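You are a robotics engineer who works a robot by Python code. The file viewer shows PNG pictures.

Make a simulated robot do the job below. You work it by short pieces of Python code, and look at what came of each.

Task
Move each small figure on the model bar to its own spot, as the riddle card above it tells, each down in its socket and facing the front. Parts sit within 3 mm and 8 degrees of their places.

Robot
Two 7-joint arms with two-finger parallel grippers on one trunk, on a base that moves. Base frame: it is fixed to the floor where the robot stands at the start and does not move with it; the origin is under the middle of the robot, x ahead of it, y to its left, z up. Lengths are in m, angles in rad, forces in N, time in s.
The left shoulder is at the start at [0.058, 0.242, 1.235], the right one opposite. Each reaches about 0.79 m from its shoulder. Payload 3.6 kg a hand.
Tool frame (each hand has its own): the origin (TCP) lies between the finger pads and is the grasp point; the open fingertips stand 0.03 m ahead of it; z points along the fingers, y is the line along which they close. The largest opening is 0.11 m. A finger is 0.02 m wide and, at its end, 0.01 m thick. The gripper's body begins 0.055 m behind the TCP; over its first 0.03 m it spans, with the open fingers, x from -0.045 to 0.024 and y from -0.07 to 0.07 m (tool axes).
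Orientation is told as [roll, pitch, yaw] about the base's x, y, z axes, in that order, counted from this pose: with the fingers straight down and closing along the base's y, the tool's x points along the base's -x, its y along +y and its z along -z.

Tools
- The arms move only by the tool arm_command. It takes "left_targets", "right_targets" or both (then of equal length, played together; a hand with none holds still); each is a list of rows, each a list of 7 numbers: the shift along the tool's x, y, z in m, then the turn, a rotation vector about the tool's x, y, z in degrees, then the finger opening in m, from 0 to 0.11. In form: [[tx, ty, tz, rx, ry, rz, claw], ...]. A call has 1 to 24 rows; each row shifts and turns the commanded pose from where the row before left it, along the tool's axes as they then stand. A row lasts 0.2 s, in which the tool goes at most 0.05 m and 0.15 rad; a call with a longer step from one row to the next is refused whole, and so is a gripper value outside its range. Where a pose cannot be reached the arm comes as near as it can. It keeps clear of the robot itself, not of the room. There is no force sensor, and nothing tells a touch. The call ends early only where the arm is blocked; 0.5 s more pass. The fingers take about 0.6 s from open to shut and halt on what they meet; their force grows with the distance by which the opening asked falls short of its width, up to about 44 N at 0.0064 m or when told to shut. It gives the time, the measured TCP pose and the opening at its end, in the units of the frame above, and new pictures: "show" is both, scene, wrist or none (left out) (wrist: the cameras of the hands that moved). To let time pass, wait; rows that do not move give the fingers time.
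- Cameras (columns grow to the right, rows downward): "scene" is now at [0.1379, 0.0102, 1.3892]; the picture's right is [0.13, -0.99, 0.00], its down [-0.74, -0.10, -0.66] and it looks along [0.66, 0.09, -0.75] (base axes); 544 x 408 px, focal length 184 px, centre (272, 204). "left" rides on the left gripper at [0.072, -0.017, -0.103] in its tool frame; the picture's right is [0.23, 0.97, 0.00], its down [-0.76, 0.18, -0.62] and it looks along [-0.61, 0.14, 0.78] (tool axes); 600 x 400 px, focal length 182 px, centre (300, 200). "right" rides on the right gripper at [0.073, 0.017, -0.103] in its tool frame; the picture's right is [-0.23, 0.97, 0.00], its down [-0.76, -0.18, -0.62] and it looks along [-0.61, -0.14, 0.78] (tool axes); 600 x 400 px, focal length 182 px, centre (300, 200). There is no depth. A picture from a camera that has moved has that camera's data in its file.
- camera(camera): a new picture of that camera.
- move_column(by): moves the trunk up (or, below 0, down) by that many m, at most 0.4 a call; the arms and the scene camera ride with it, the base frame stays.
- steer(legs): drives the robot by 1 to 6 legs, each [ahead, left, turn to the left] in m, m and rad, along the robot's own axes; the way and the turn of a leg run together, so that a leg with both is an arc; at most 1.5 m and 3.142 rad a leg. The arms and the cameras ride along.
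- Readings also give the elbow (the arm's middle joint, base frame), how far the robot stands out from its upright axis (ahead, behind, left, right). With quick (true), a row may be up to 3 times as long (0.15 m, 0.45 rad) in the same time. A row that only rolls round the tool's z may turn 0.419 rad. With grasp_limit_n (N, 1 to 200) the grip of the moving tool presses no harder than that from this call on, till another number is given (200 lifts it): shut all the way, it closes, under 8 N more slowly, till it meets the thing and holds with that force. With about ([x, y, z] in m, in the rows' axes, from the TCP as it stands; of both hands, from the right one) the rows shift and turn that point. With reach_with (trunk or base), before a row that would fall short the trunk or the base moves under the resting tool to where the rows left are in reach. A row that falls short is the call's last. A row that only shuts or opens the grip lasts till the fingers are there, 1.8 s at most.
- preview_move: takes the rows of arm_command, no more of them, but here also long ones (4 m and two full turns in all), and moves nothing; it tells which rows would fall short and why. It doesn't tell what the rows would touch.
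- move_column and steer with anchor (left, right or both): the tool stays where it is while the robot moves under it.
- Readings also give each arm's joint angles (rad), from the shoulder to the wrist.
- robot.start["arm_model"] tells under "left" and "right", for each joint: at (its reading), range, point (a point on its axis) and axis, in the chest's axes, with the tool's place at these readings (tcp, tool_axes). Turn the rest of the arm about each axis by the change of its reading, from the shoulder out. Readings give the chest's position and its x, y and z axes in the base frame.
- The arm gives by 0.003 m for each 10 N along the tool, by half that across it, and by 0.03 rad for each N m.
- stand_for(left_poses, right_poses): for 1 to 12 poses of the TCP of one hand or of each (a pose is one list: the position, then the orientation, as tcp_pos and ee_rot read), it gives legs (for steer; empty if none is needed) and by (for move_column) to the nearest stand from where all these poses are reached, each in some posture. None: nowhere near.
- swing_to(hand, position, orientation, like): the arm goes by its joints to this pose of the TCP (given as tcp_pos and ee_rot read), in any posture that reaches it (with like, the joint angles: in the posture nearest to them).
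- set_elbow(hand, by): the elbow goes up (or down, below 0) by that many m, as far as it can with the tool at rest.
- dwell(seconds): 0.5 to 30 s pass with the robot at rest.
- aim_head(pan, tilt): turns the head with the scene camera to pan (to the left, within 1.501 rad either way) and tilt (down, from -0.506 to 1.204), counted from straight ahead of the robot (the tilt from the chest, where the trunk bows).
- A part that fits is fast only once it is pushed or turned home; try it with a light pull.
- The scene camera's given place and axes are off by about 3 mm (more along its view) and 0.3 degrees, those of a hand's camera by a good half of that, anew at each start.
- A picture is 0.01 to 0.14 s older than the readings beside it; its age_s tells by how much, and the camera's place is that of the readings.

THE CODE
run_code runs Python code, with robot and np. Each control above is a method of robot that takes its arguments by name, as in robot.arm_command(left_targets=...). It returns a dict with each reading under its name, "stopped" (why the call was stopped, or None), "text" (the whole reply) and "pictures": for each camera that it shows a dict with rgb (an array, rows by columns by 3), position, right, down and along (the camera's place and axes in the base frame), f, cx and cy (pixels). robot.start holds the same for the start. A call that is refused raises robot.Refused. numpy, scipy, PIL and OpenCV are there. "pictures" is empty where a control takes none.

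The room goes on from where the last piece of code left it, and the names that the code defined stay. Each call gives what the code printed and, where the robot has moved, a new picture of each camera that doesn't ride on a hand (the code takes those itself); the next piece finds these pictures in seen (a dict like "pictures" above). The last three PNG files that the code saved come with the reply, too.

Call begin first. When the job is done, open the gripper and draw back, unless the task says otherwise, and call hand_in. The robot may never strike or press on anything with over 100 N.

Request:
begin()

```text
The code runs in /workdir/runs/start0.
clock: 0.0
left_tcp_pos: [0.4648, 0.2646, 1.1769]
left_ee_rot: [0.001, 0.0, 0.001]
left_width: 0.11
left_joint angles: [1.962, 0.89, -1.532, 1.759, 2.602, -2.243, 1.702]
left_elbow: [0.2675, 0.4644, 1.2995]
right_tcp_pos: [0.3393, -0.0786, 1.2441]
right_ee_rot: [-0.001, 0.001, -0.001]
right_width: 0.1099
right_joint angles: [2.147, 0.476, -1.403, 1.969, -1.785, 2.164, -2.323]
right_elbow: [0.3176, -0.3582, 1.3675]
trunk travel left (down, up): [-0.35, 0.413]
robot x, y, heading: [-0.0005, 0.0, 0.003]
stands out: [0.519, 0.27, 0.533, 0.421]
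chest position: [0.0388, -0.0001, 1.2363]
chest axes: [[0.9943, 0.0, -0.1068], [0.0, 1.0, -0.0001], [0.1068, 0.0001, 0.9943]]
head pan, tilt: [0.129, 0.845]
at 0 s; pictures: scene
```

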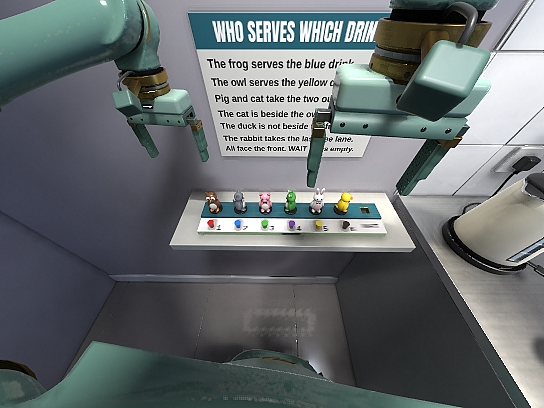

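```python
from PIL import Image
import json
def sv(p,name,scale=2,crop=None):
    im=Image.fromarray(p['rgb'])
    if crop: im=im.crop(crop)
    im=im.resize((int(im.width*scale),int(im.height*scale)),Image.LANCZOS)
    im.save(name)
print(robot.start.keys())
print(robot.start['arm_model'])
for c in ['scene','left','right']:
    r=robot.camera(camera=c)
    p=r['pictures'][c]
    print({k:v for k,v in p.items() if k!='rgb'})
    sv(p,c+'.png')
print(r['text'])
```

```text
dict_keys(['stopped', 'text', 'clock', 'left_tcp_pos', 'left_ee_rot', 'left_width', 'left_joint angles', 'left_elbow', 'right_tcp_pos', 'right_ee_rot', 'right_width', 'right_joint angles', 'right_elbow', 'trunk travel left (down, up)', 'robot x, y, heading', 'stands out', 'chest position', 'chest axes', 'head pan, tilt', 'pictures', 'arm_model'])
{'left': {'at': [1.9614, 0.88942, -1.53222, 1.75859, 2.60229, -2.2424, 1.70222], 'range': [[-1.15192, 2.96706], [-0.40143, 2.56563], [-2.56563, 2.56563], [0.03491, 2.51327], [-2.86234, 2.86234], [-2.86234, 2.86234], [-3.00197, 3.00197]], 'point': [[0.0194, 0.1736, 0.0002], [0.0194, 0.2416, 0.0002], [0.0739, 0.3143, 0.0227], [0.2215, 0.4656, 0.0848], [0.2957, 0.414, 0.1194], [0.4096, 0.2645, 0.1743], [0.4155, 0.2645, 0.1197]], 'axis': [[0.0, -1.0, -0.0001], [-0.3812, -0.0001, 0.9245], [-0.5823, -0.7767, -0.2402], [0.4085, -0.0242, -0.9124], [-0.5817, 0.7634, -0.2807], [-0.9073, 0.1127, 0.4051], [-0.1073, 0.0003, 0.9942]], 'slides': [False, False, False, False, False, False, False], 'tcp': [0.43, 0.2645, -0.0146], 'tool_axes': [[-0.9942, -0.0011, -0.1073], [-0.0011, 1.0, -0.0004], [0.1073, -0.0003, -0.9942]]}, 'right': {'at': [2.14606, 0.47682, -1.40394, 1.96803, -1.7853, 2.16473, -2.32251], 'range': [[-1.15192, 2.96706], [-0.40143, 2.56563], [-2.56563, 2.56563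], [0.03491, 2.51327], [-2.86234, 2.86234], [-2.86234, 2.86234], [-3.00197, 3.00197]], 'point': [[0.0194, -0.1738, 0.0002], [0.0194, -0.2418, 0.0002], [0.0891, -0.2848, 0.0455], [0.2603, -0.3595, 0.1624], [0.2816, -0.2711, 0.1953], [0.2774, -0.0781, 0.2283], [0.2832, -0.0781, 0.1736]], 'axis': [[0.0, -1.0, -0.0001], [0.5445, 0.0001, -0.8387], [0.7452, -0.459, 0.4838], [-0.6009, -0.1476, 0.7856], [-0.0216, 0.9855, 0.1686], [-0.5762, 0.5914, -0.5642], [0.1061, 0.0005, -0.9944]], 'slides': [False, False, False, False, False, False, False], 'tcp': [0.2975, -0.078, 0.0393], 'tool_axes': [[-0.9944, -0.0003, -0.1061], [-0.0004, 1.0, 0.0005], [0.1061, 0.0005, -0.9944]]}}
{'position': array([0.1379, 0.0102, 1.3892]), 'right': array([ 0.1294, -0.9916,  0.    ]), 'down': array([-0.7414, -0.0968, -0.664 ]), 'along': array([ 0.6584,  0.0859, -0.7477]), 'f': 183.7, 'cx': 272.0, 'cy': 204.0, 'age_s': 0.029}
{'position': array([0.392 , 0.2466, 1.2785]), 'right': array([-0.2285,  0.9736, -0.0015]), 'down': array([0.7605, 0.1794, 0.6241]), 'along': array([ 0.6079,  0.1414, -0.7813]), 'f': 181.9, 'cx': 300.0, 'cy': 200.0, 'age_s': 0.021}
{'position': array([ 0.267 , -0.0606,  1.3463]), 'right': array([ 0.2269,  0.9739, -0.0014]), 'down': array([ 0.7638, -0.1771,  0.6208]), 'along': array([ 0.6044, -0.1419, -0.784 ]), 'f': 181.9, 'cx': 300.0, 'cy': 200.0, 'age_s': 0.038}
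taken
at 0 s; pictures: scene.png, left.png, right.png
```

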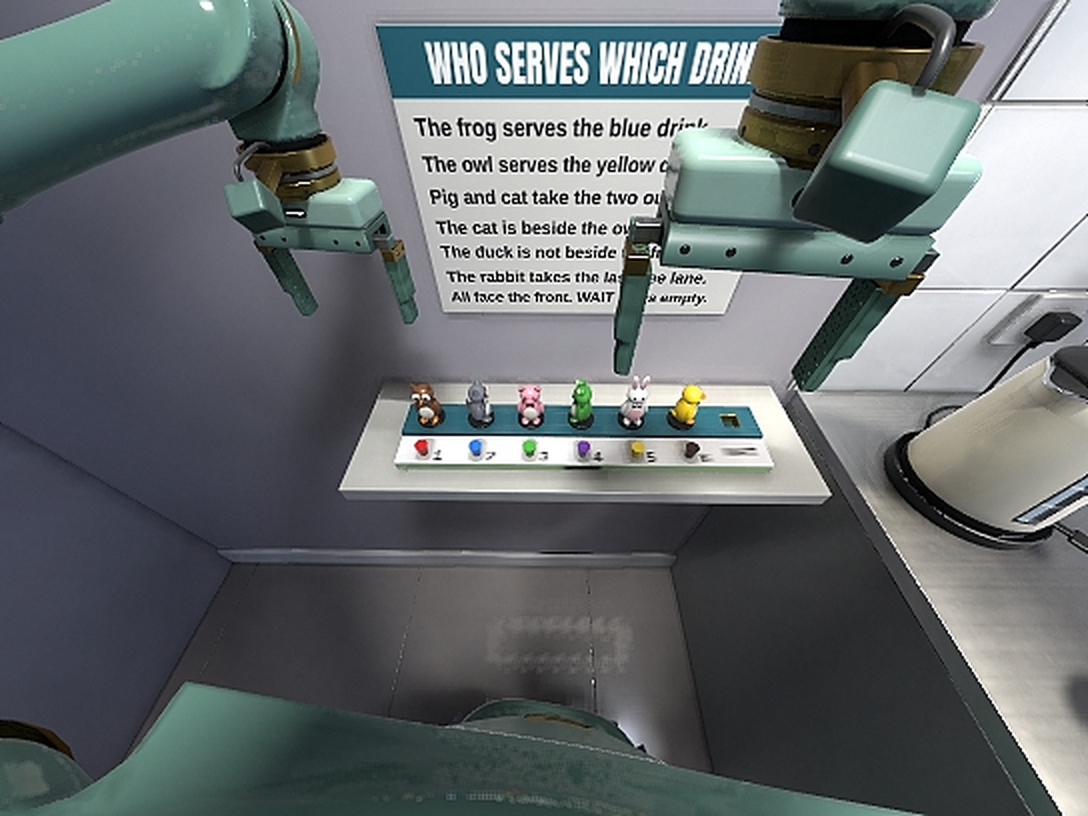

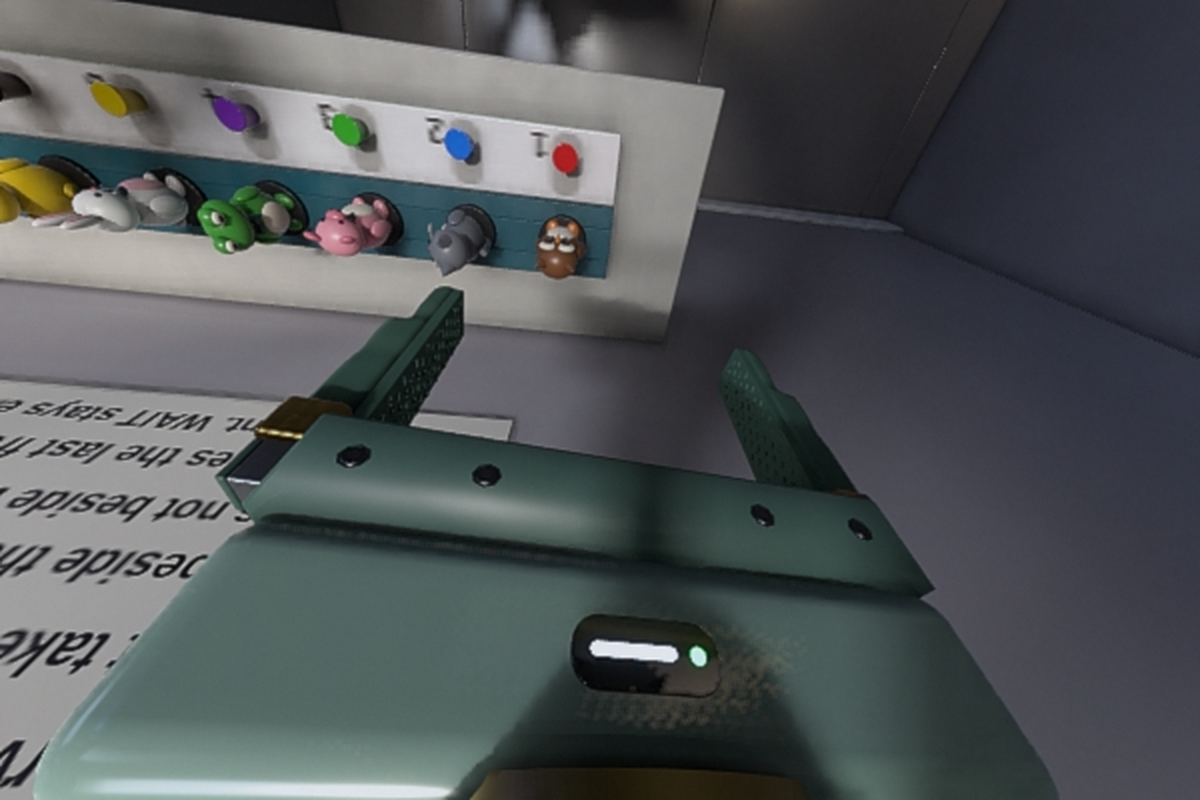

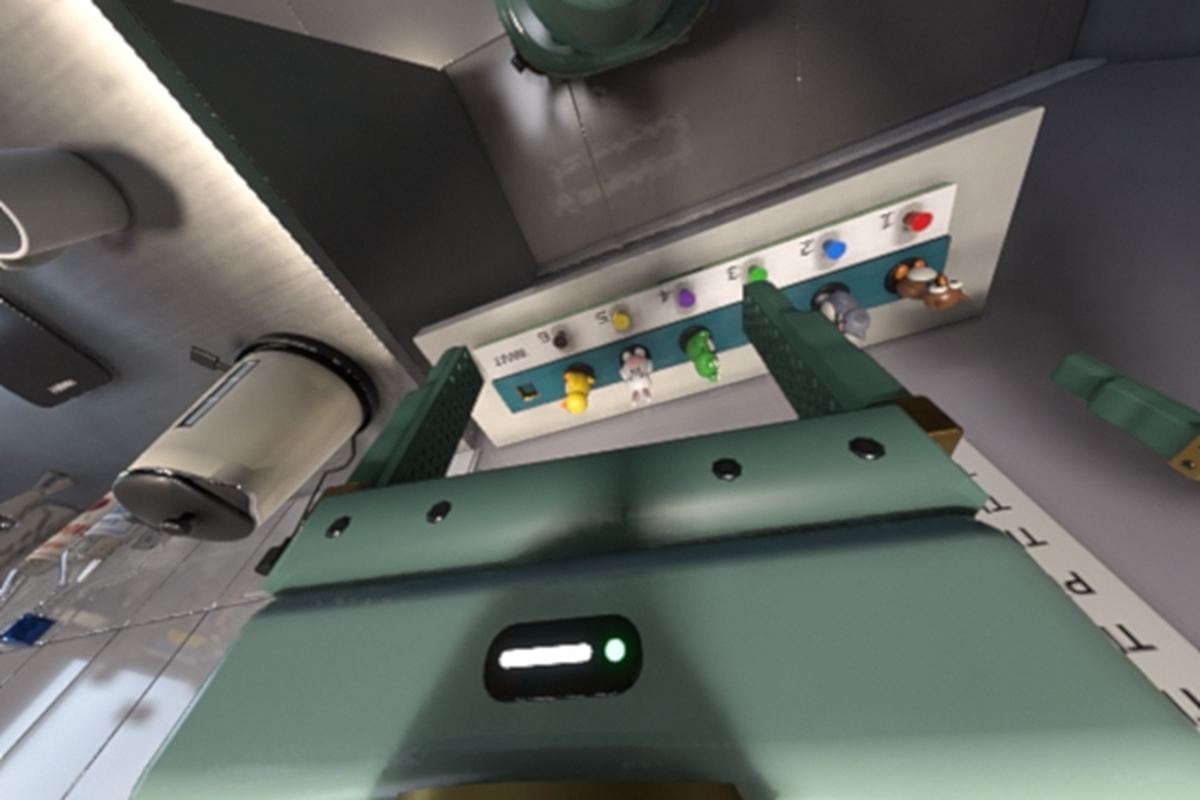

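```python
from scipy.spatial.transform import Rotation as Rot
P0={c:robot.camera(camera=c)['pictures'][c] for c in ['scene','left','right']}
def ray(p,u,v):
    d=p['along']+p['right']*(u-p['cx'])/p['f']+p['down']*(v-p['cy'])/p['f']
    return p['position'],d/np.linalg.norm(d)
def tri(*obs):
    A=np.zeros((3,3));b=np.zeros(3);R=[]
    for p,u,v in obs:
        o,d=ray(p,u,v);M=np.eye(3)-np.outer(d,d);A+=M;b+=M@o;R.append((o,M))
    x=np.linalg.solve(A,b)
    return x.round(4),[round(float(np.linalg.norm(M@(x-o))),4) for o,M in R]
def onz(p,u,v,z):
    o,d=ray(p,u,v);return o+d*(z-o[2])/d[2]
def proj(p,X):
    d=np.asarray(X)-p['position'];z=d@p['along']
    return np.array([p['cx']+p['f']*(d@p['right'])/z,p['cy']+p['f']*(d@p['down'])/z])
S,L,R=P0['scene'],P0['left'],P0['right']
print('red',tri((S,421/2,446/2),(L,565/2,158/2),(R,920/2,220/2)))
print('blue',tri((S,475/2,447/2),(L,459/2,144/2),(R,835/2,250/2)))
print('purple',tri((S,584/2,448/2),(L,229/2,114/2),(R,686/2,298/2)))
print('yellow',tri((S,637/2,449/2),(L,109/2,99/2),(R,621/2,321/2)))
print('wait',tri((S,730/2,421/2),(R,527/2,392/2)))
print('shelf FL',tri((S,340/2,490/2),(L,724/2,89/2),(R,1044/2,107/2)))
print('shelf BL',tri((S,383/2,384/2),(L,665/2,342/2),(R,981/2,316/2)))
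print('shelf FR',tri((S,831/2,495/2),(R,415/2,335/2)))
print('shelf BR',tri((S,769/2,386/2),(R,497/2,446/2)))
print('card BL',tri((S,443/2,312/2),(L,513/2,419/2)))
print('kettle top',tri((S,1085/2,360/2),(R,185/2,515/2)))
print('bar FL',tri((S,394/2,463/2),(L,619/2,134/2),(R,956/2,184/2)))
print('bar BL',tri((S,408/2,402/2),(L,606/2,277/2)))
```

```text
red (array([0.4235, 0.2275, 0.954 ]), [0.0012, 0.0022, 0.0033])
blue (array([0.4336, 0.1503, 0.9532]), [0.0007, 0.0015, 0.0019])
purple (array([ 0.4515, -0.0057,  0.9542]), [0.0014, 0.0025, 0.0032])
yellow (array([ 0.4614, -0.0823,  0.954 ]), [0.0013, 0.0026, 0.0021])
wait (array([ 0.5356, -0.2274,  0.9502]), [0.0013, 0.0013])
shelf FL (array([0.3579, 0.3339, 0.9189]), [0.0014, 0.0013, 0.0025])
shelf BL (array([0.5752, 0.3646, 0.916 ]), [0.0005, 0.0002, 0.0004])
shelf FR (array([ 0.4244, -0.3352,  0.9456]), [0.0029, 0.0029])
shelf BR (array([ 0.6292, -0.3123,  0.9448]), [0.0012, 0.0012])
card BL (array([0.5889, 0.2231, 1.0705]), [0.0014, 0.0014])
kettle top (array([ 0.413 , -0.3861,  1.1987]), [0.0017, 0.0017])
bar FL (array([0.4013, 0.264 , 0.9372]), [0.0004, 0.0018, 0.0021])
bar BL (array([0.5052, 0.2783, 0.9546]), [0.0001, 0.0001])
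at 0 s; pictures: none, as the robot has not moved
```

```python
R0=np.diag([-1.,1,-1])
def rpy2R(e): return Rot.from_euler('xyz',e).as_matrix()@R0
def R2rpy(M): return Rot.from_matrix(M@R0.T).as_euler('xyz')
state=dict(robot.start)
def upd(r):
    for k,v in r.items():
        if k!='pictures': state[k]=v
    if r.get('stopped'): print('STOPPED',r['stopped'])
    return r
def pose(h): return np.array(state[h+'_tcp_pos'],float),rpy2R(state[h+'_ee_rot'])
grip={'left':0.11,'right':0.11}
def mkrows(p0,M0,p1,M1,w,step=0.04,rstep=0.12):
    rv=Rot.from_matrix(M0.T@M1).as_rotvec()
    n=max(1,int(np.ceil(np.linalg.norm(p1-p0)/step)),int(np.ceil(np.linalg.norm(rv)/rstep)))
    rows=[];M=M0.copy()
    for i in range(n):
        rows.append([*map(float,M.T@((p1-p0)/n)),*map(float,np.degrees(rv/n)),float(w)])
        M=M@Rot.from_rotvec(rv/n).as_matrix()
    return rows
def go(h,p=None,M=None,w=None,step=0.04,rstep=0.12,show=None,quiet=False,**kw):
    p0,M0=pose(h)
    p=p0 if p is None else np.array(p,float)
    M=M0 if M is None else M
    if w is not None: grip[h]=w
    rows=mkrows(p0,M0,p,M,grip[h],step,rstep)
    while rows:
        a=dict(kw);a[h+'_targets']=rows[:24];rows=rows[24:]
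        if show and not rows:a['show']=show
        r=upd(robot.arm_command(**a))
        if r.get('stopped'):break
    p1,M1=pose(h)
    if not quiet: print(h,p1.round(4),np.degrees(state[h+'_ee_rot']).round(1),'w',state[h+'_width'],'err mm',((p1-p)*1000).round(1),'deg',np.degrees(Rot.from_matrix(M.T@M1).magnitude()).round(2))
    return r
def cam(c):
    return upd(robot.camera(camera=c))['pictures'][c]
r=go('right',[0.28,-0.24,1.28])
print(r['text'])
S1=cam('scene');sv(S1,'card.png',4,(170,0,410,170));sv(S1,'bar.png',5,(160,170,430,260))
```

```text
right [ 0.2802 -0.2366  1.2783] [0.1 0.1 0. ] w 0.1099 err mm [ 0.2  3.4 -1.7] deg 0.18
clock: 1.5
left_tcp_pos: [0.4644, 0.2645, 1.1772]
left_ee_rot: [0.001, 0.0, 0.001]
left_width: 0.11
left_joint angles: [1.962, 0.89, -1.532, 1.758, 2.604, -2.243, 1.702]
left_elbow: [0.2675, 0.4644, 1.2995]
right_tcp_pos: [0.2802, -0.2366, 1.2783]
right_ee_rot: [0.002, 0.001, 0.0]
right_width: 0.1099
right_joint angles: [2.365, 1.023, -1.428, 2.208, -1.745, 2.431, -2.73]
right_elbow: [0.199, -0.4947, 1.3546]
right joints allow a turn about the tool's z of: [5.934, -0.175]
trunk travel left (down, up): [-0.35, 0.413]
robot x, y, heading: [-0.0005, 0.0, 0.003]
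stands out: [0.519, 0.27, 0.532, 0.557]
chest position: [0.0386, -0.0003, 1.2363]
chest axes: [[0.9943, 0.0001, -0.1067], [-0.0001, 1.0, 0.0001], [0.1067, -0.0001, 0.9943]]
head pan, tilt: [0.129, 0.845]
at 2 s; pictures: scene, card.png, bar.png
```

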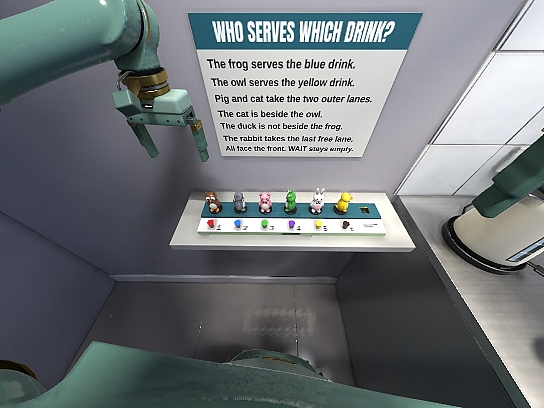

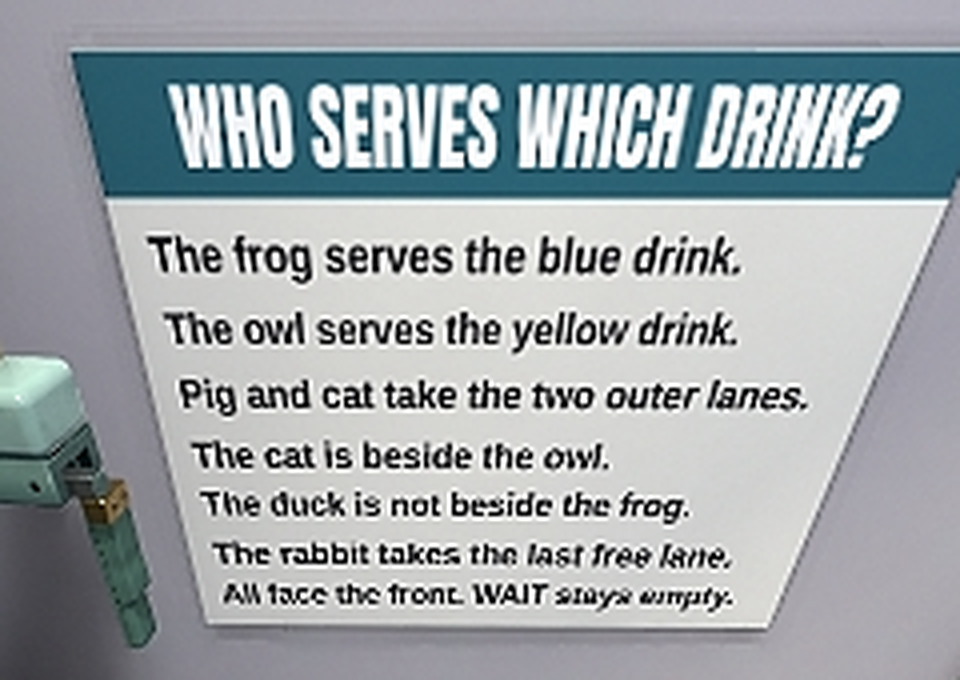

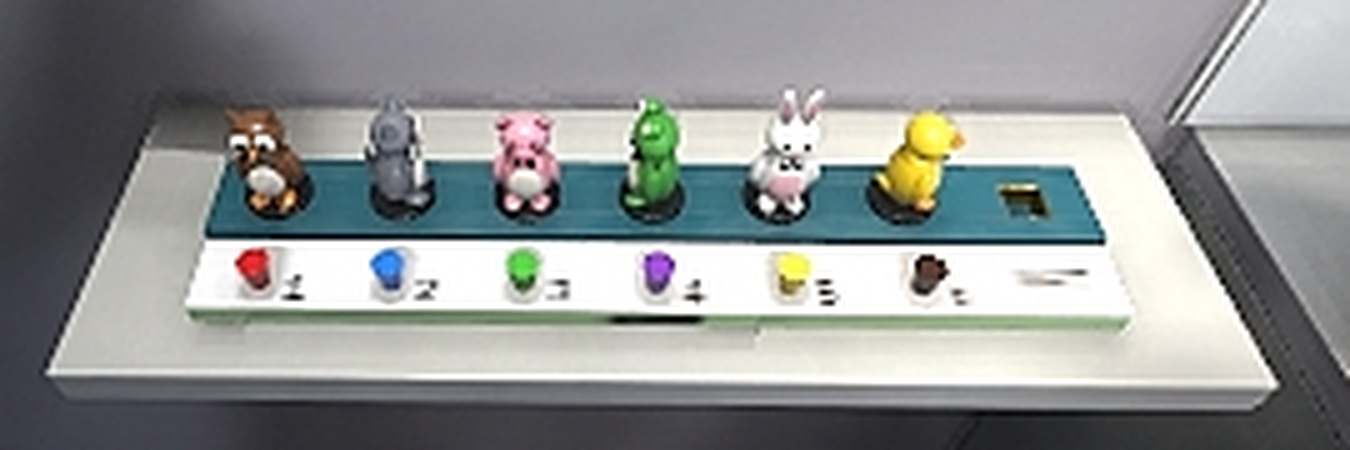

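```python
th=np.radians(7.0)
def Mz(yaw_deg,pitch_deg=0,roll_deg=0):
    # yaw relative to bar
    return Rot.from_euler('z',th).as_matrix()@Rot.from_euler('y',np.radians(pitch_deg)).as_matrix()@Rot.from_euler('x',np.radians(roll_deg)).as_matrix()@Rot.from_euler('z',np.radians(yaw_deg)).as_matrix()@R0
N=np.array([np.cos(th),np.sin(th),0]);U=np.array([np.sin(th),-np.cos(th),0]);Z=np.array([0,0,1.])
O=np.array([0.478,0.236,0.0])
def W(lane,n=0,z=0,du=0): return O+U*(0.078*(lane-1)+du)+N*n+Z*z
for l in range(1,8): print(l,W(l,0,0.95).round(3),proj(S1,W(l,0,0.95)).round(1))
views={}
go('left',W(1,-0.03,1.11),Mz(0))
views['a1']=cam('left');sv(views['a1'],'a1.png',2)
r=go('left',W(3,-0.03,1.11),Mz(0))
views['a3']=cam('left');sv(views['a3'],'a3.png',2)
print(r['text'])
```

```text
1 [0.478 0.236 0.95 ] [214.2 209.7]
2 [0.488 0.159 0.95 ] [239.2 209.8]
3 [0.497 0.081 0.95 ] [264.3 210. ]
4 [0.507 0.004 0.95 ] [289.4 210.1]
5 [ 0.516 -0.074  0.95 ] [314.5 210.3]
6 [ 0.526 -0.151  0.95 ] [339.7 210.4]
7 [ 0.535 -0.229  0.95 ] [364.9 210.5]
left [0.4523 0.2328 1.1111] [0.3 0.1 7.2] w 0.11 err mm [4.1 0.5 1.1] deg 0.35
left [0.4641 0.0767 1.1099] [-0.3 -0.1  7. ] w 0.11 err mm [-3.1 -0.8 -0.1] deg 0.36
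clock: 3.8
left_tcp_pos: [0.4641, 0.0767, 1.1099]
left_ee_rot: [-0.006, -0.002, 0.122]
left_width: 0.11
left_joint angles: [1.855, 0.422, -1.581, 1.689, 2.375, -1.962, 2.037]
left_elbow: [0.3515, 0.3433, 1.2842]
right_tcp_pos: [0.2809, -0.2369, 1.2786]
right_ee_rot: [0.0, 0.002, 0.0]
right_width: 0.1099
right_joint angles: [2.374, 1.018, -1.431, 2.203, -1.749, 2.44, -2.737]
right_elbow: [0.2026, -0.4945, 1.356]
left joints allow a turn about the tool's z of: [5.585, -1.745]
trunk travel left (down, up): [-0.35, 0.413]
robot x, y, heading: [-0.0005, 0.0001, 0.003]
stands out: [0.519, 0.27, 0.402, 0.556]
chest position: [0.0399, 0.0014, 1.2342]
chest axes: [[0.9941, 0.0001, -0.1084], [-0.0001, 1.0, -0.0006], [0.1084, 0.0006, 0.9941]]
head pan, tilt: [0.129, 0.845]
at 4 s; pictures: scene, a1.png, a3.png
```

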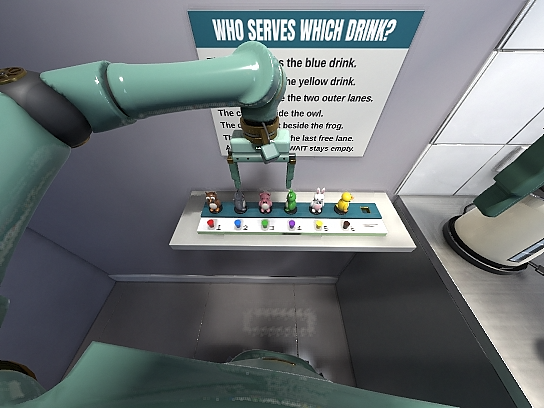

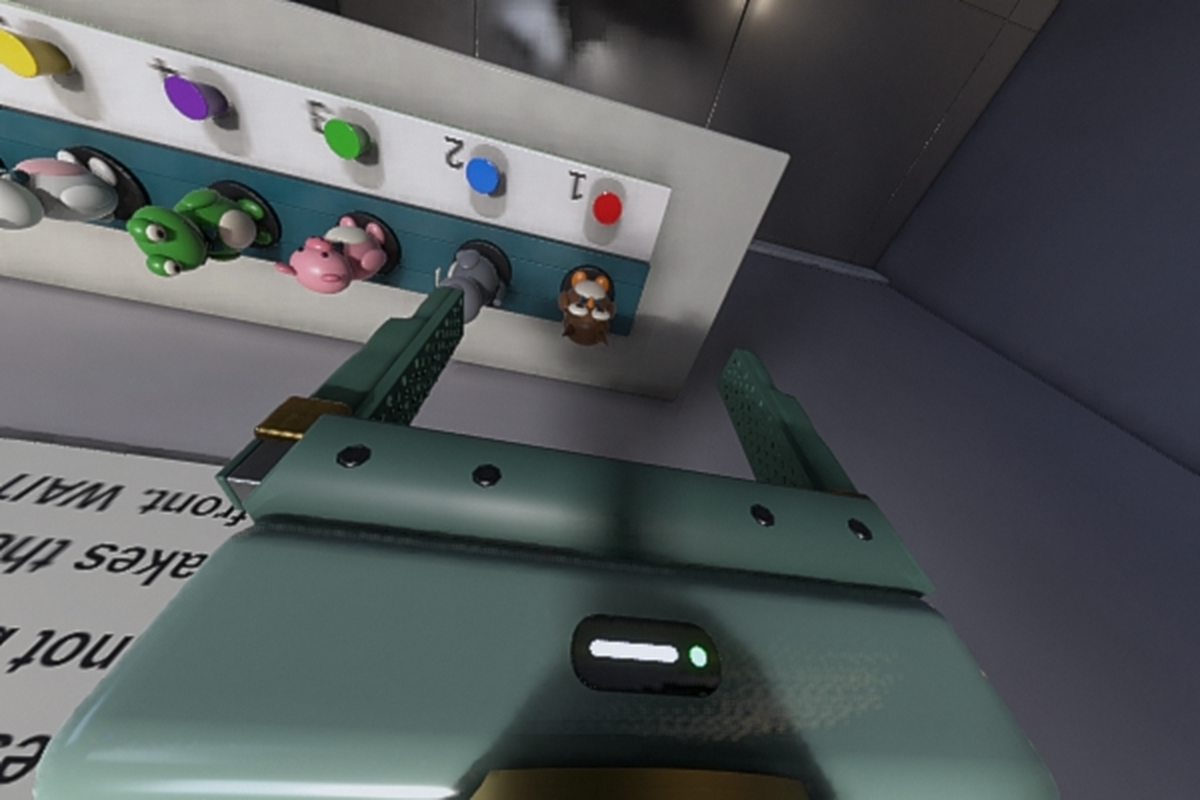

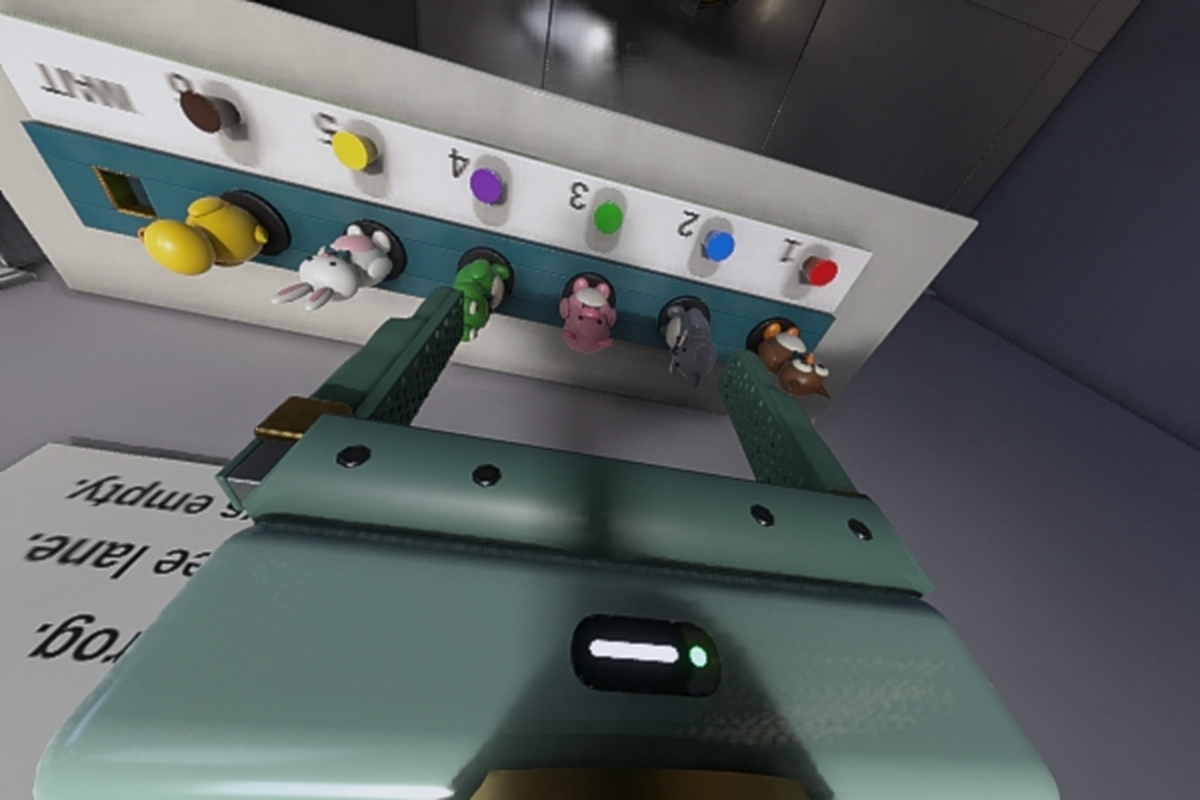

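```python
def rep(h='left'):
    p,M=pose(h);print(state['clock'],p,np.degrees(state[h+'_ee_rot']).round(2),state[h+'_width'])
rep();upd(robot.dwell(seconds=1));rep()
upd(robot.arm_command(left_targets=[[0,0,0,0,0,0,0.11]]));rep()
views['a3']=cam('left')
go('left',W(5,-0.03,1.11),Mz(0),step=0.025);upd(robot.dwell(seconds=1));rep();print(W(5,-0.03,1.11))
views['a5']=cam('left');sv(views['a5'],'a5.png',2)
print(robot.preview_move(left_targets=mkrows(*pose('left'),W(7,0,1.0),Mz(0),0.11,1,1))['text'])
```

```text
3.8 [0.4641 0.0767 1.1099] [-0.34 -0.11  6.99] 0.11
4.8 [0.4643 0.0763 1.1099] [-0.34 -0.23  6.99] 0.11
5.1 [0.4643 0.0763 1.11  ] [-0.34 -0.23  6.99] 0.11
left [ 0.4854 -0.0763  1.1085] [-0.2 -0.1  6.6] w 0.11 err mm [-0.8  1.  -1.5] deg 0.45
8.7 [ 0.4852 -0.0763  1.1086] [-0.17 -0.06  6.59] 0.11
[ 0.48624685 -0.07733048  1.11      ]
left hand would fall short: row 1 (row 1: joint 2 at its end (1 is at the shoulder); short by 0.111 m and 0.0 rad; no clear posture reaches the last pose from here; it does with the base 0.071 m ahead and -0.071 to the left and the trunk moved by -0.15; with reach_with the robot looks for a place from which the rows are in reach)
at 9 s; pictures: scene, a5.png
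```

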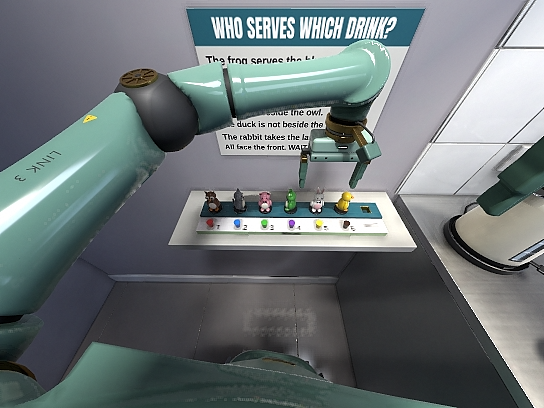

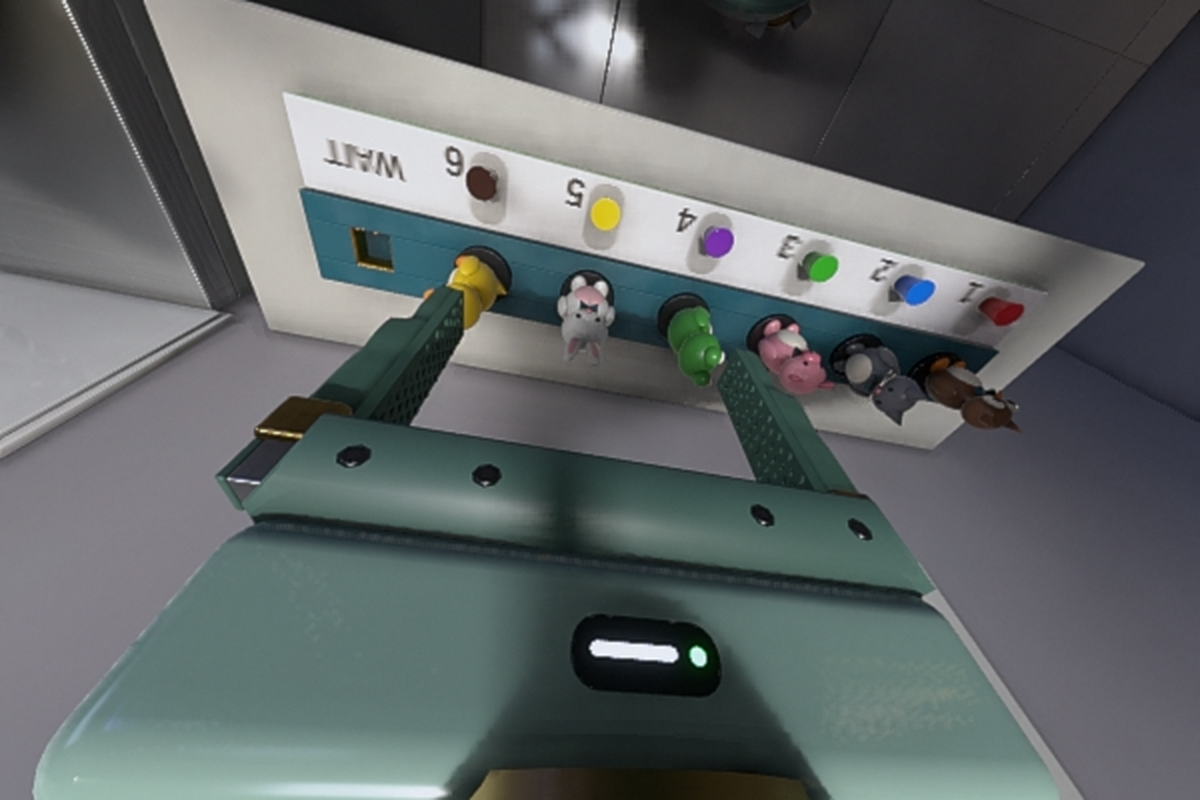

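```python
def P6(p,M): return [*map(float,p),*map(float,R2rpy(M))]
for yaws in [(0,),(-45,45),(-90,0)]:
    ps=[P6(W(l,0,z),Mz(y)) for l in (1,7) for z in (1.0,1.1) for y in yaws]
    r=robot.stand_for(left_poses=ps); print('L',yaws,{k:v for k,v in r.items() if k in('legs','by')},r['text'][:300])
    r=robot.stand_for(right_poses=ps); print('R',yaws,{k:v for k,v in r.items() if k in('legs','by')},r['text'][:300])
r=upd(robot.aim_head(pan=-1.2,tilt=0.7));sv(r['pictures']['scene'],'hr.png',2)
r=upd(robot.aim_head(pan=1.3,tilt=0.7));sv(r['pictures']['scene'],'hl.png',2)
r=upd(robot.aim_head(pan=0.0,tilt=0.8))
sv(cam('right'),'right.png',2)
```

```text
L (0,) {'legs': [[0.15, -0.15, 0.0]], 'by': 0.0} legs: [[0.15, -0.15, 0.0]]
by: 0.0
R (0,) {'legs': [[0.15, 0.15, 0.0]], 'by': 0.1} legs: [[0.15, 0.15, 0.0]]
by: 0.1
L (-45, 45) {'legs': [[0.15, -0.15, 0.0]], 'by': 0.0} legs: [[0.15, -0.15, 0.0]]
by: 0.0
R (-45, 45) {'legs': [[0.15, 0.15, 0.0]], 'by': 0.1} legs: [[0.15, 0.15, 0.0]]
by: 0.1
L (-90, 0) {'legs': [[0.15, -0.15, 0.0]], 'by': 0.0} legs: [[0.15, -0.15, 0.0]]
by: 0.0
R (-90, 0) {'legs': [[0.15, 0.15, 0.0]], 'by': 0.1} legs: [[0.15, 0.15, 0.0]]
by: 0.1
at 15 s; pictures: scene, hr.png, hl.png, right.png
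```

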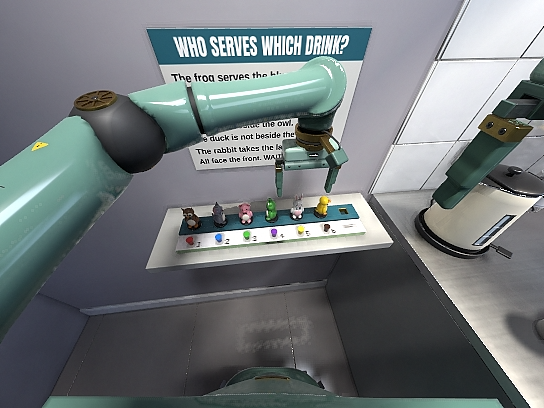

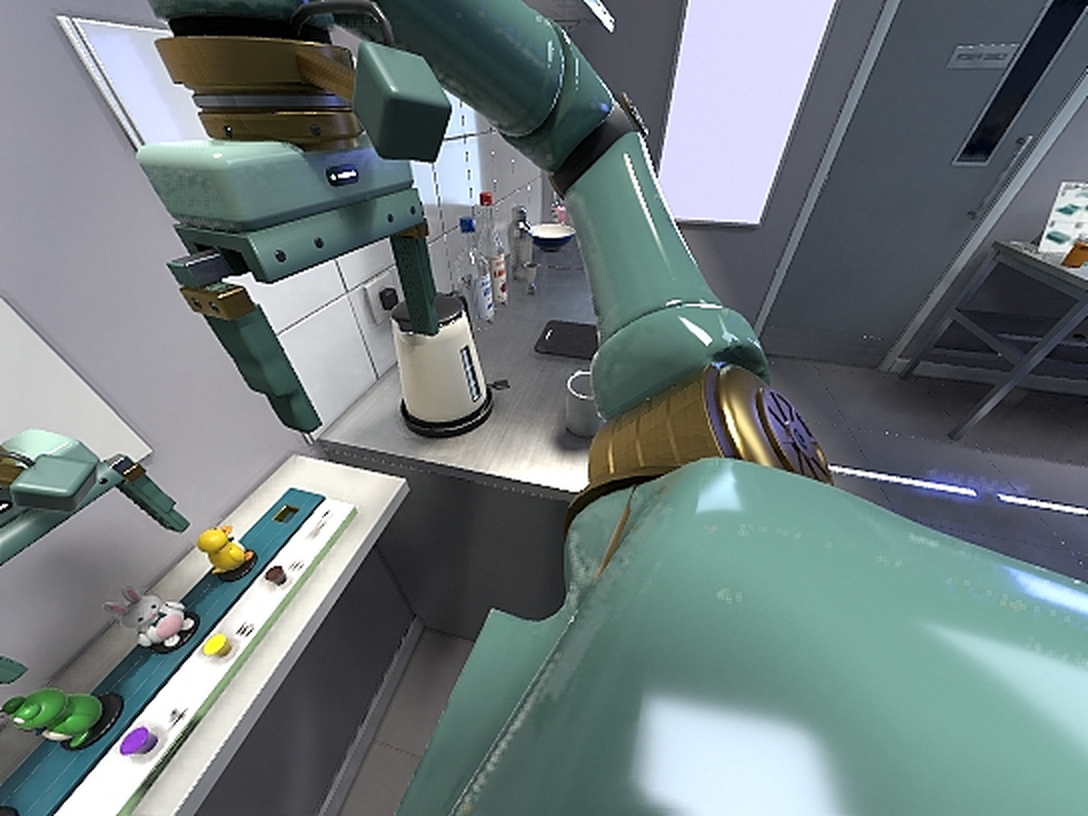

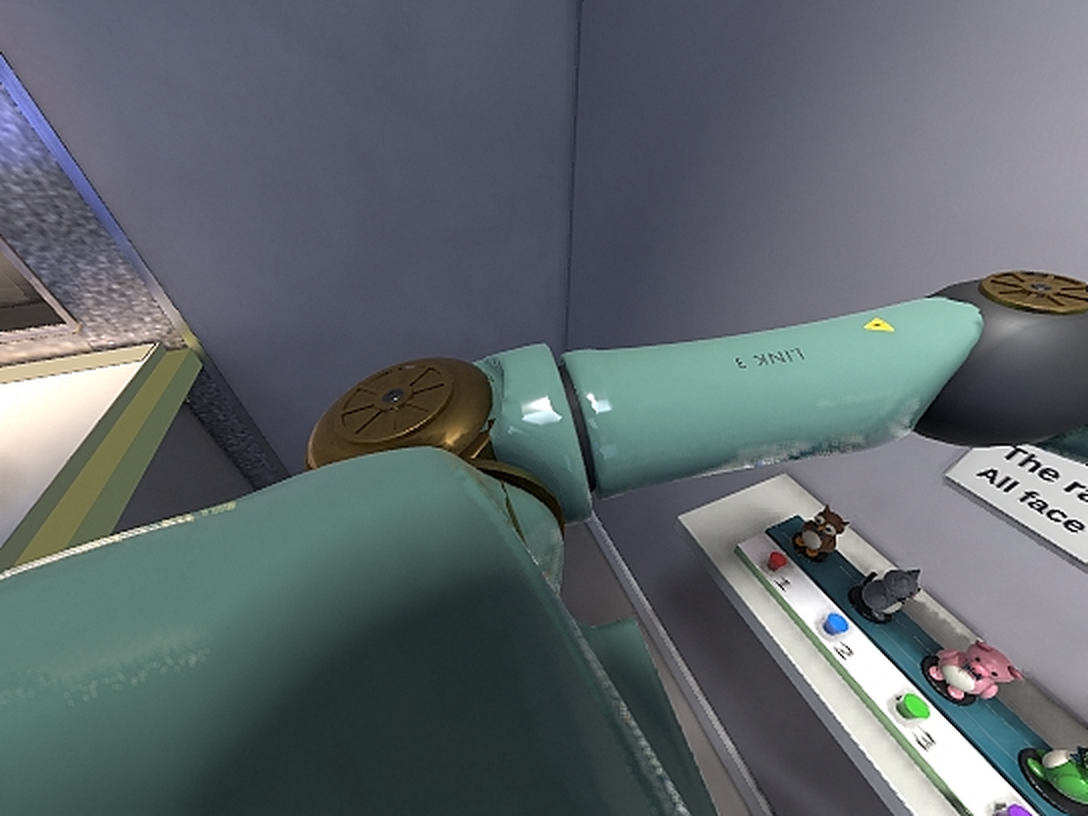

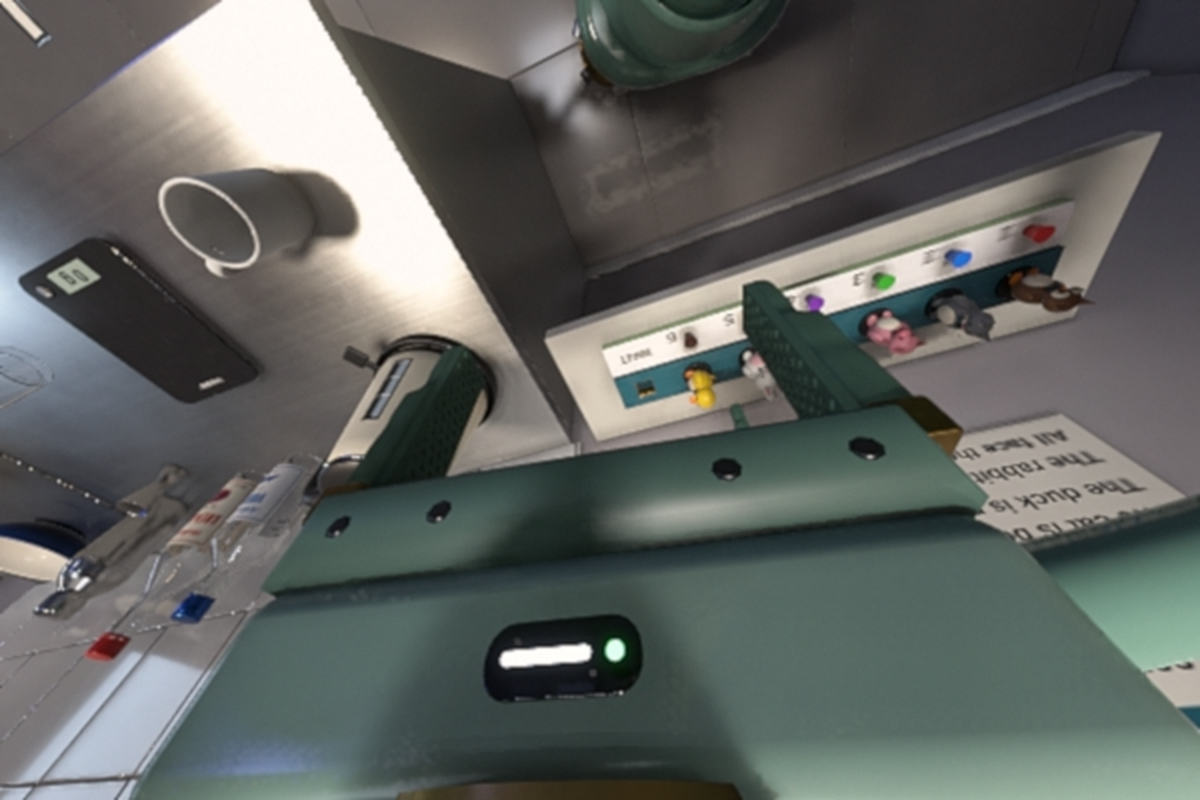

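```python
Rr=cam('right')
for nm,uv,z in [('counter floor front',(510,78),0),('counter floor back',(585,280),0),('caster',(592,75),0.05),('base front',(640,88),0.15),('base front',(640,88),0.3),('base r',(577,20),0.15),('base r',(577,20),0.3),('base l',(785,5),0.3),('counter top edge',(320,10),0.9),('counter top edge',(570,440),0.9),('counter corner',(250,0),0.9),('mug',(300,205),0.9),('kettle',(430,390),0.9),('wall floor',(1140,75),0)]:
    print(nm,z,onz(Rr,uv[0]/2,uv[1]/2,z).round(3))
print(state['left_joint angles'])
r=upd(robot.aim_head(pan=-0.3,tilt=1.2));sv(r['pictures']['scene'],'hd.png',2)
# which stands would reach? express targets as if the base had been moved
def asif(p,M,dx,dy,dth):
    Q=Rot.from_euler('z',-dth).as_matrix()
    return Q@(p-np.array([dx,dy,0])),Q@M
for st in [(0.1,-0.04,-0.35),(0.08,-0.03,-0.45),(0.12,-0.04,-0.3),(0.1,0,-0.5)]:
    ps=[P6(*asif(W(l,0,z),Mz(y),*st)) for l in (1,7) for z in (0.99,1.1) for y in (-45,0,45)]
    r=robot.stand_for(left_poses=ps);print(st,r['text'].replace('\n',' '))
```

```text
counter floor front 0 [ 0.08  -0.455  0.   ]
counter floor back 0 [ 0.691 -0.394  0.   ]
caster 0.05 [ 0.13  -0.226  0.05 ]
base front 0.15 [ 0.188 -0.112  0.15 ]
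base front 0.3 [ 0.191 -0.125  0.3  ]
base r 0.15 [ 0.034 -0.237  0.15 ]
base r 0.3 [ 0.055 -0.235  0.3  ]
base l 0.3 [0.131 0.183 0.3  ]
counter top edge 0.9 [ 0.082 -0.454  0.9  ]
counter top edge 0.9 [ 0.661 -0.385  0.9  ]
counter corner 0.9 [ 0.062 -0.511  0.9  ]
mug 0.9 [ 0.214 -0.588  0.9  ]
kettle 0.9 [ 0.497 -0.578  0.9  ]
wall floor 0 [0.48  1.286 0.   ]
[1.852, -0.084, -1.583, 1.152, 2.382, -1.97, 2.0]
(0.1, -0.04, -0.35) legs: [[0.0, -0.075, 0.0]] by: 0.0
(0.08, -0.03, -0.45) legs: [[0.0, -0.075, 0.0]] by: 0.0
(0.12, -0.04, -0.3) legs: [[0.0, -0.075, 0.0]] by: 0.0
(0.1, 0, -0.5) legs: [[0.0, -0.075, 0.0]] by: 0.0
at 16 s; pictures: scene, hd.png
```

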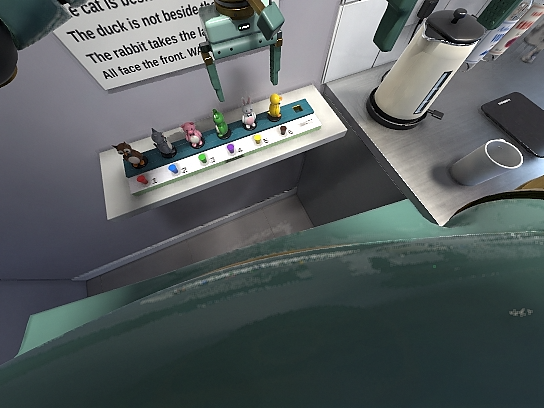

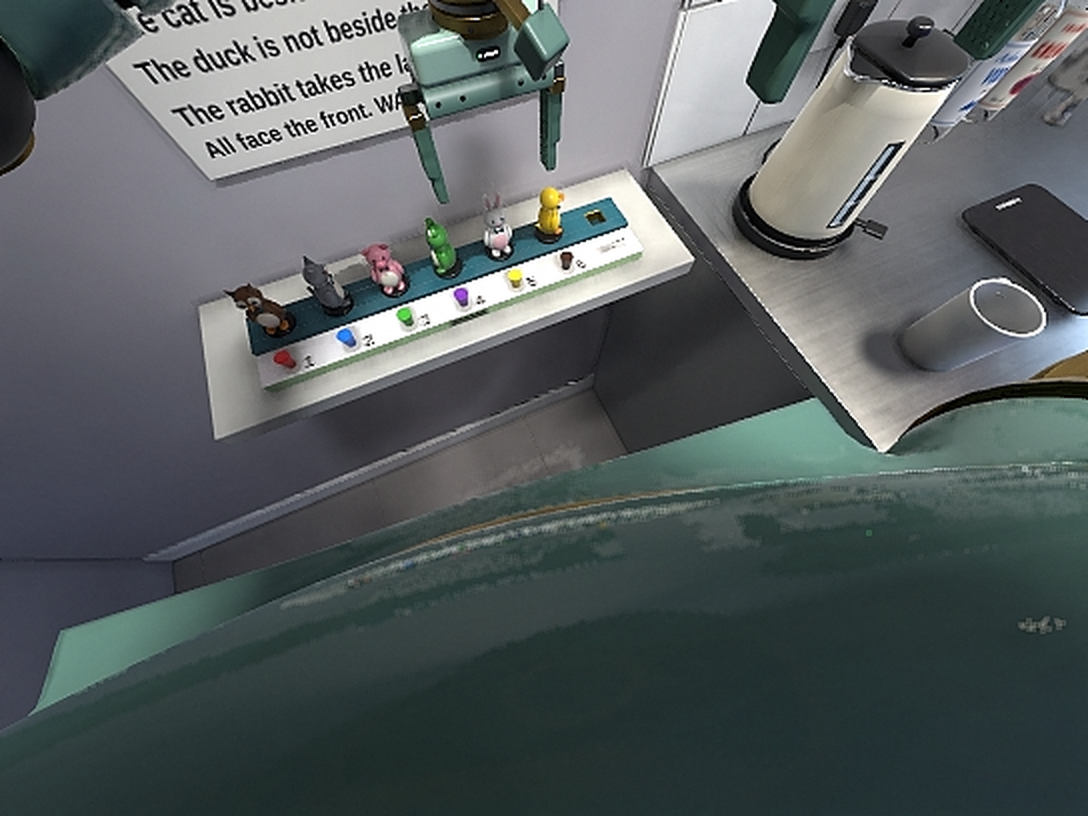

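```python
for st in [(0.1,-0.11,-0.2),(0.1,-0.11,-0.3),(0.08,-0.11,-0.35),(0.1,-0.09,-0.35),(0.12,-0.10,-0.2),(0.06,-0.11,-0.45),(0.1,-0.11,-0.1)]:
    out=[]
    for l in (1,7):
        ps=[P6(*asif(W(l,0,z),Mz(y),*st)) for z in (0.99,1.1) for y in (-90,-45,0,45,90)]
        r=robot.stand_for(left_poses=ps);out.append(r['text'].replace('\n',' '))
    print(st,out)
```

```text
(0.1, -0.11, -0.2) ['legs: [] by: 0.0', 'legs: [] by: 0.0']
(0.1, -0.11, -0.3) ['legs: [] by: 0.0', 'legs: [] by: 0.0']
(0.08, -0.11, -0.35) ['legs: [] by: 0.0', 'legs: [] by: 0.0']
(0.1, -0.09, -0.35) ['legs: [] by: 0.0', 'legs: [] by: 0.0']
(0.12, -0.1, -0.2) ['legs: [] by: 0.0', 'legs: [] by: 0.0']
(0.06, -0.11, -0.45) ['legs: [] by: 0.0', 'legs: [] by: 0.0']
(0.1, -0.11, -0.1) ['legs: [] by: 0.0', 'legs: [[0.0, -0.075, 0.0]] by: 0.0']
at 16 s; pictures: scene
```

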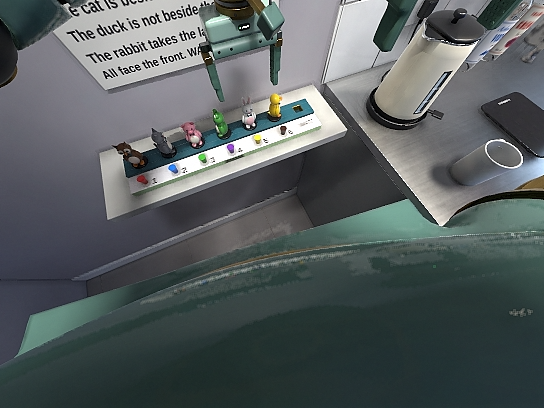

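```python
go('left',[0.42,0.0,1.18],Mz(0))
go('left',[0.33,0.2,1.2],Mz(5))
upd(robot.aim_head(pan=0.3,tilt=0.9))
r=upd(robot.steer(legs=[[0.10,-0.11,0],[0,0,-0.32]]))
print(r['text'])
```

```text
left [ 4.1920e-01 -1.1000e-03  1.1804e+00] [-0.1  0.   7.2] w 0.11 err mm [-0.8 -1.1  0.4] deg 0.23
left [0.3275 0.1997 1.2044] [ 0.1  0.1 12.2] w 0.11 err mm [-2.5 -0.3  4.4] deg 0.22
clock: 23.7
left_tcp_pos: [0.4719, -0.0216, 1.2017]
left_ee_rot: [0.006, 0.0, -0.108]
left_width: 0.11
left_joint angles: [2.241, 0.911, -1.595, 2.232, 2.812, -2.087, 2.271]
left_elbow: [0.4795, 0.2632, 1.3461]
right_tcp_pos: [0.2911, -0.4226, 1.2783]
right_ee_rot: [-0.001, 0.003, -0.317]
right_width: 0.1099
right_joint angles: [2.377, 1.018, -1.431, 2.201, -1.749, 2.445, -2.74]
right_elbow: [0.1367, -0.6406, 1.3554]
trunk travel left (down, up): [-0.347, 0.416]
robot x, y, heading: [0.0984, -0.1074, -0.318]
stands out: [0.386, 0.315, 0.532, 0.557]
chest position: [0.1367, -0.1209, 1.2345]
chest axes: [[0.9443, -0.3105, -0.1088], [0.3124, 0.95, 0.0004], [0.1032, -0.0343, 0.9941]]
head pan, tilt: [0.302, 0.901]
at 24 s; pictures: scene
```

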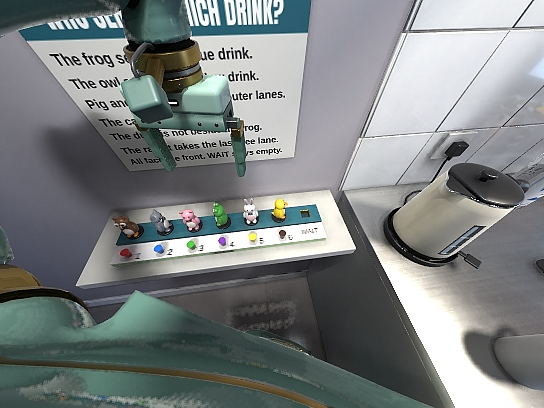

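```python
WALL=0.615
def info(h='left'):
    print('   joints',state[h+'_joint angles'],'elbow-wall',round(WALL-np.array(state[h+'_elbow'])@N,3),'elbow',state[h+'_elbow'])
def prev(*targets,h='left'):
    p0,M0=pose(h);rows=[]
    for p,M in targets:
        rows+=mkrows(p0,M0,np.array(p),M,grip[h],1,1.0);p0,M0=np.array(p),M
    return robot.preview_move(**{h+'_targets':rows})['text']
for l in (1,4,7):
    for y in (-90,-45,0,45,90):
        print(l,y,prev((W(l,0,1.1),Mz(0)),(W(l,0,1.1),Mz(y)),(W(l,0,0.99),Mz(y))))
```

```text
1 -90 every row is in reach
1 -45 every row is in reach
1 0 every row is in reach
1 45 every row is in reach
1 90 every row is in reach
4 -90 every row is in reach
4 -45 every row is in reach
4 0 every row is in reach
4 45 every row is in reach
4 90 left hand would fall short: row 3, 4 (row 3: joint 3, 7 at its end (1 is at the shoulder); short by 0.001 m and 0.384 rad; another posture of the arm reaches the last pose; with reach_with the robot looks for a place from which the rows are in reach)
7 -90 every row is in reach
7 -45 every row is in reach
7 0 every row is in reach
7 45 every row is in reach
7 90 left hand would fall short: row 3, 4 (row 3: joint 5, 7 at its end (1 is at the shoulder); short by 0.001 m and 0.244 rad; another posture of the arm reaches the last pose; with reach_with the robot looks for a place from which the rows are in reach)
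at 24 s; pictures: scene
```

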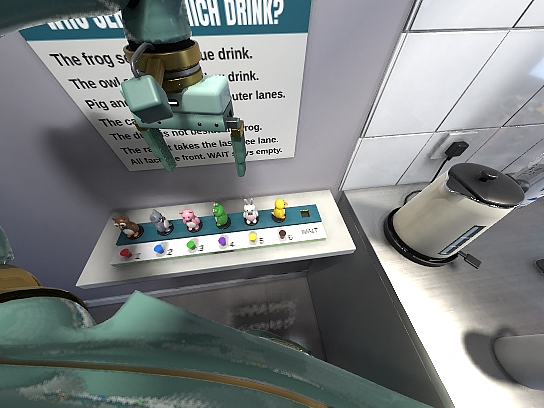

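```python
V={}
def snap(name,save=True,h='left'):
    p=cam(h);p=dict(p);p['tcp'],p['M']=pose(h);V[name]=p
    if save: sv(p,name+'.png',2)
    return p
go('left',W(4,-0.02,1.13),Mz(0),step=0.025);info()
go('left',W(7,-0.01,1.11),Mz(0),step=0.025);info();upd(robot.dwell(seconds=0.5));snap('b7')
go('left',W(7,0.0,1.04),Mz(0),w=0.07,step=0.02);info();upd(robot.dwell(seconds=0.5));snap('c7')
```

```text
left [0.4881 0.0026 1.1316] [-0.1  0.   7.1] w 0.11 err mm [1.4 1.3 1.6] deg 0.16
   joints [2.086, 1.037, -1.676, 2.335, 2.531, -1.96, 2.375] elbow-wall 0.111 elbow [0.4722, 0.2935, 1.3038]
left [ 0.5247 -0.2317  1.1078] [0.1 0.1 7.1] w 0.11 err mm [-0.4 -2.  -2.2] deg 0.13
   joints [1.908, 0.257, -1.653, 1.642, 2.384, -1.861, 2.405] elbow-wall 0.084 elbow [0.5281, 0.0596, 1.3026]
left [ 0.5337 -0.2279  1.0379] [0.1 0.1 7. ] w 0.0699 err mm [-1.3  0.6 -2.1] deg 0.09
   joints [1.766, 0.271, -1.698, 1.656, 2.194, -1.761, 2.358] elbow-wall 0.072 elbow [0.5395, 0.0599, 1.2585]
at 30 s; pictures: scene, b7.png, c7.png
```

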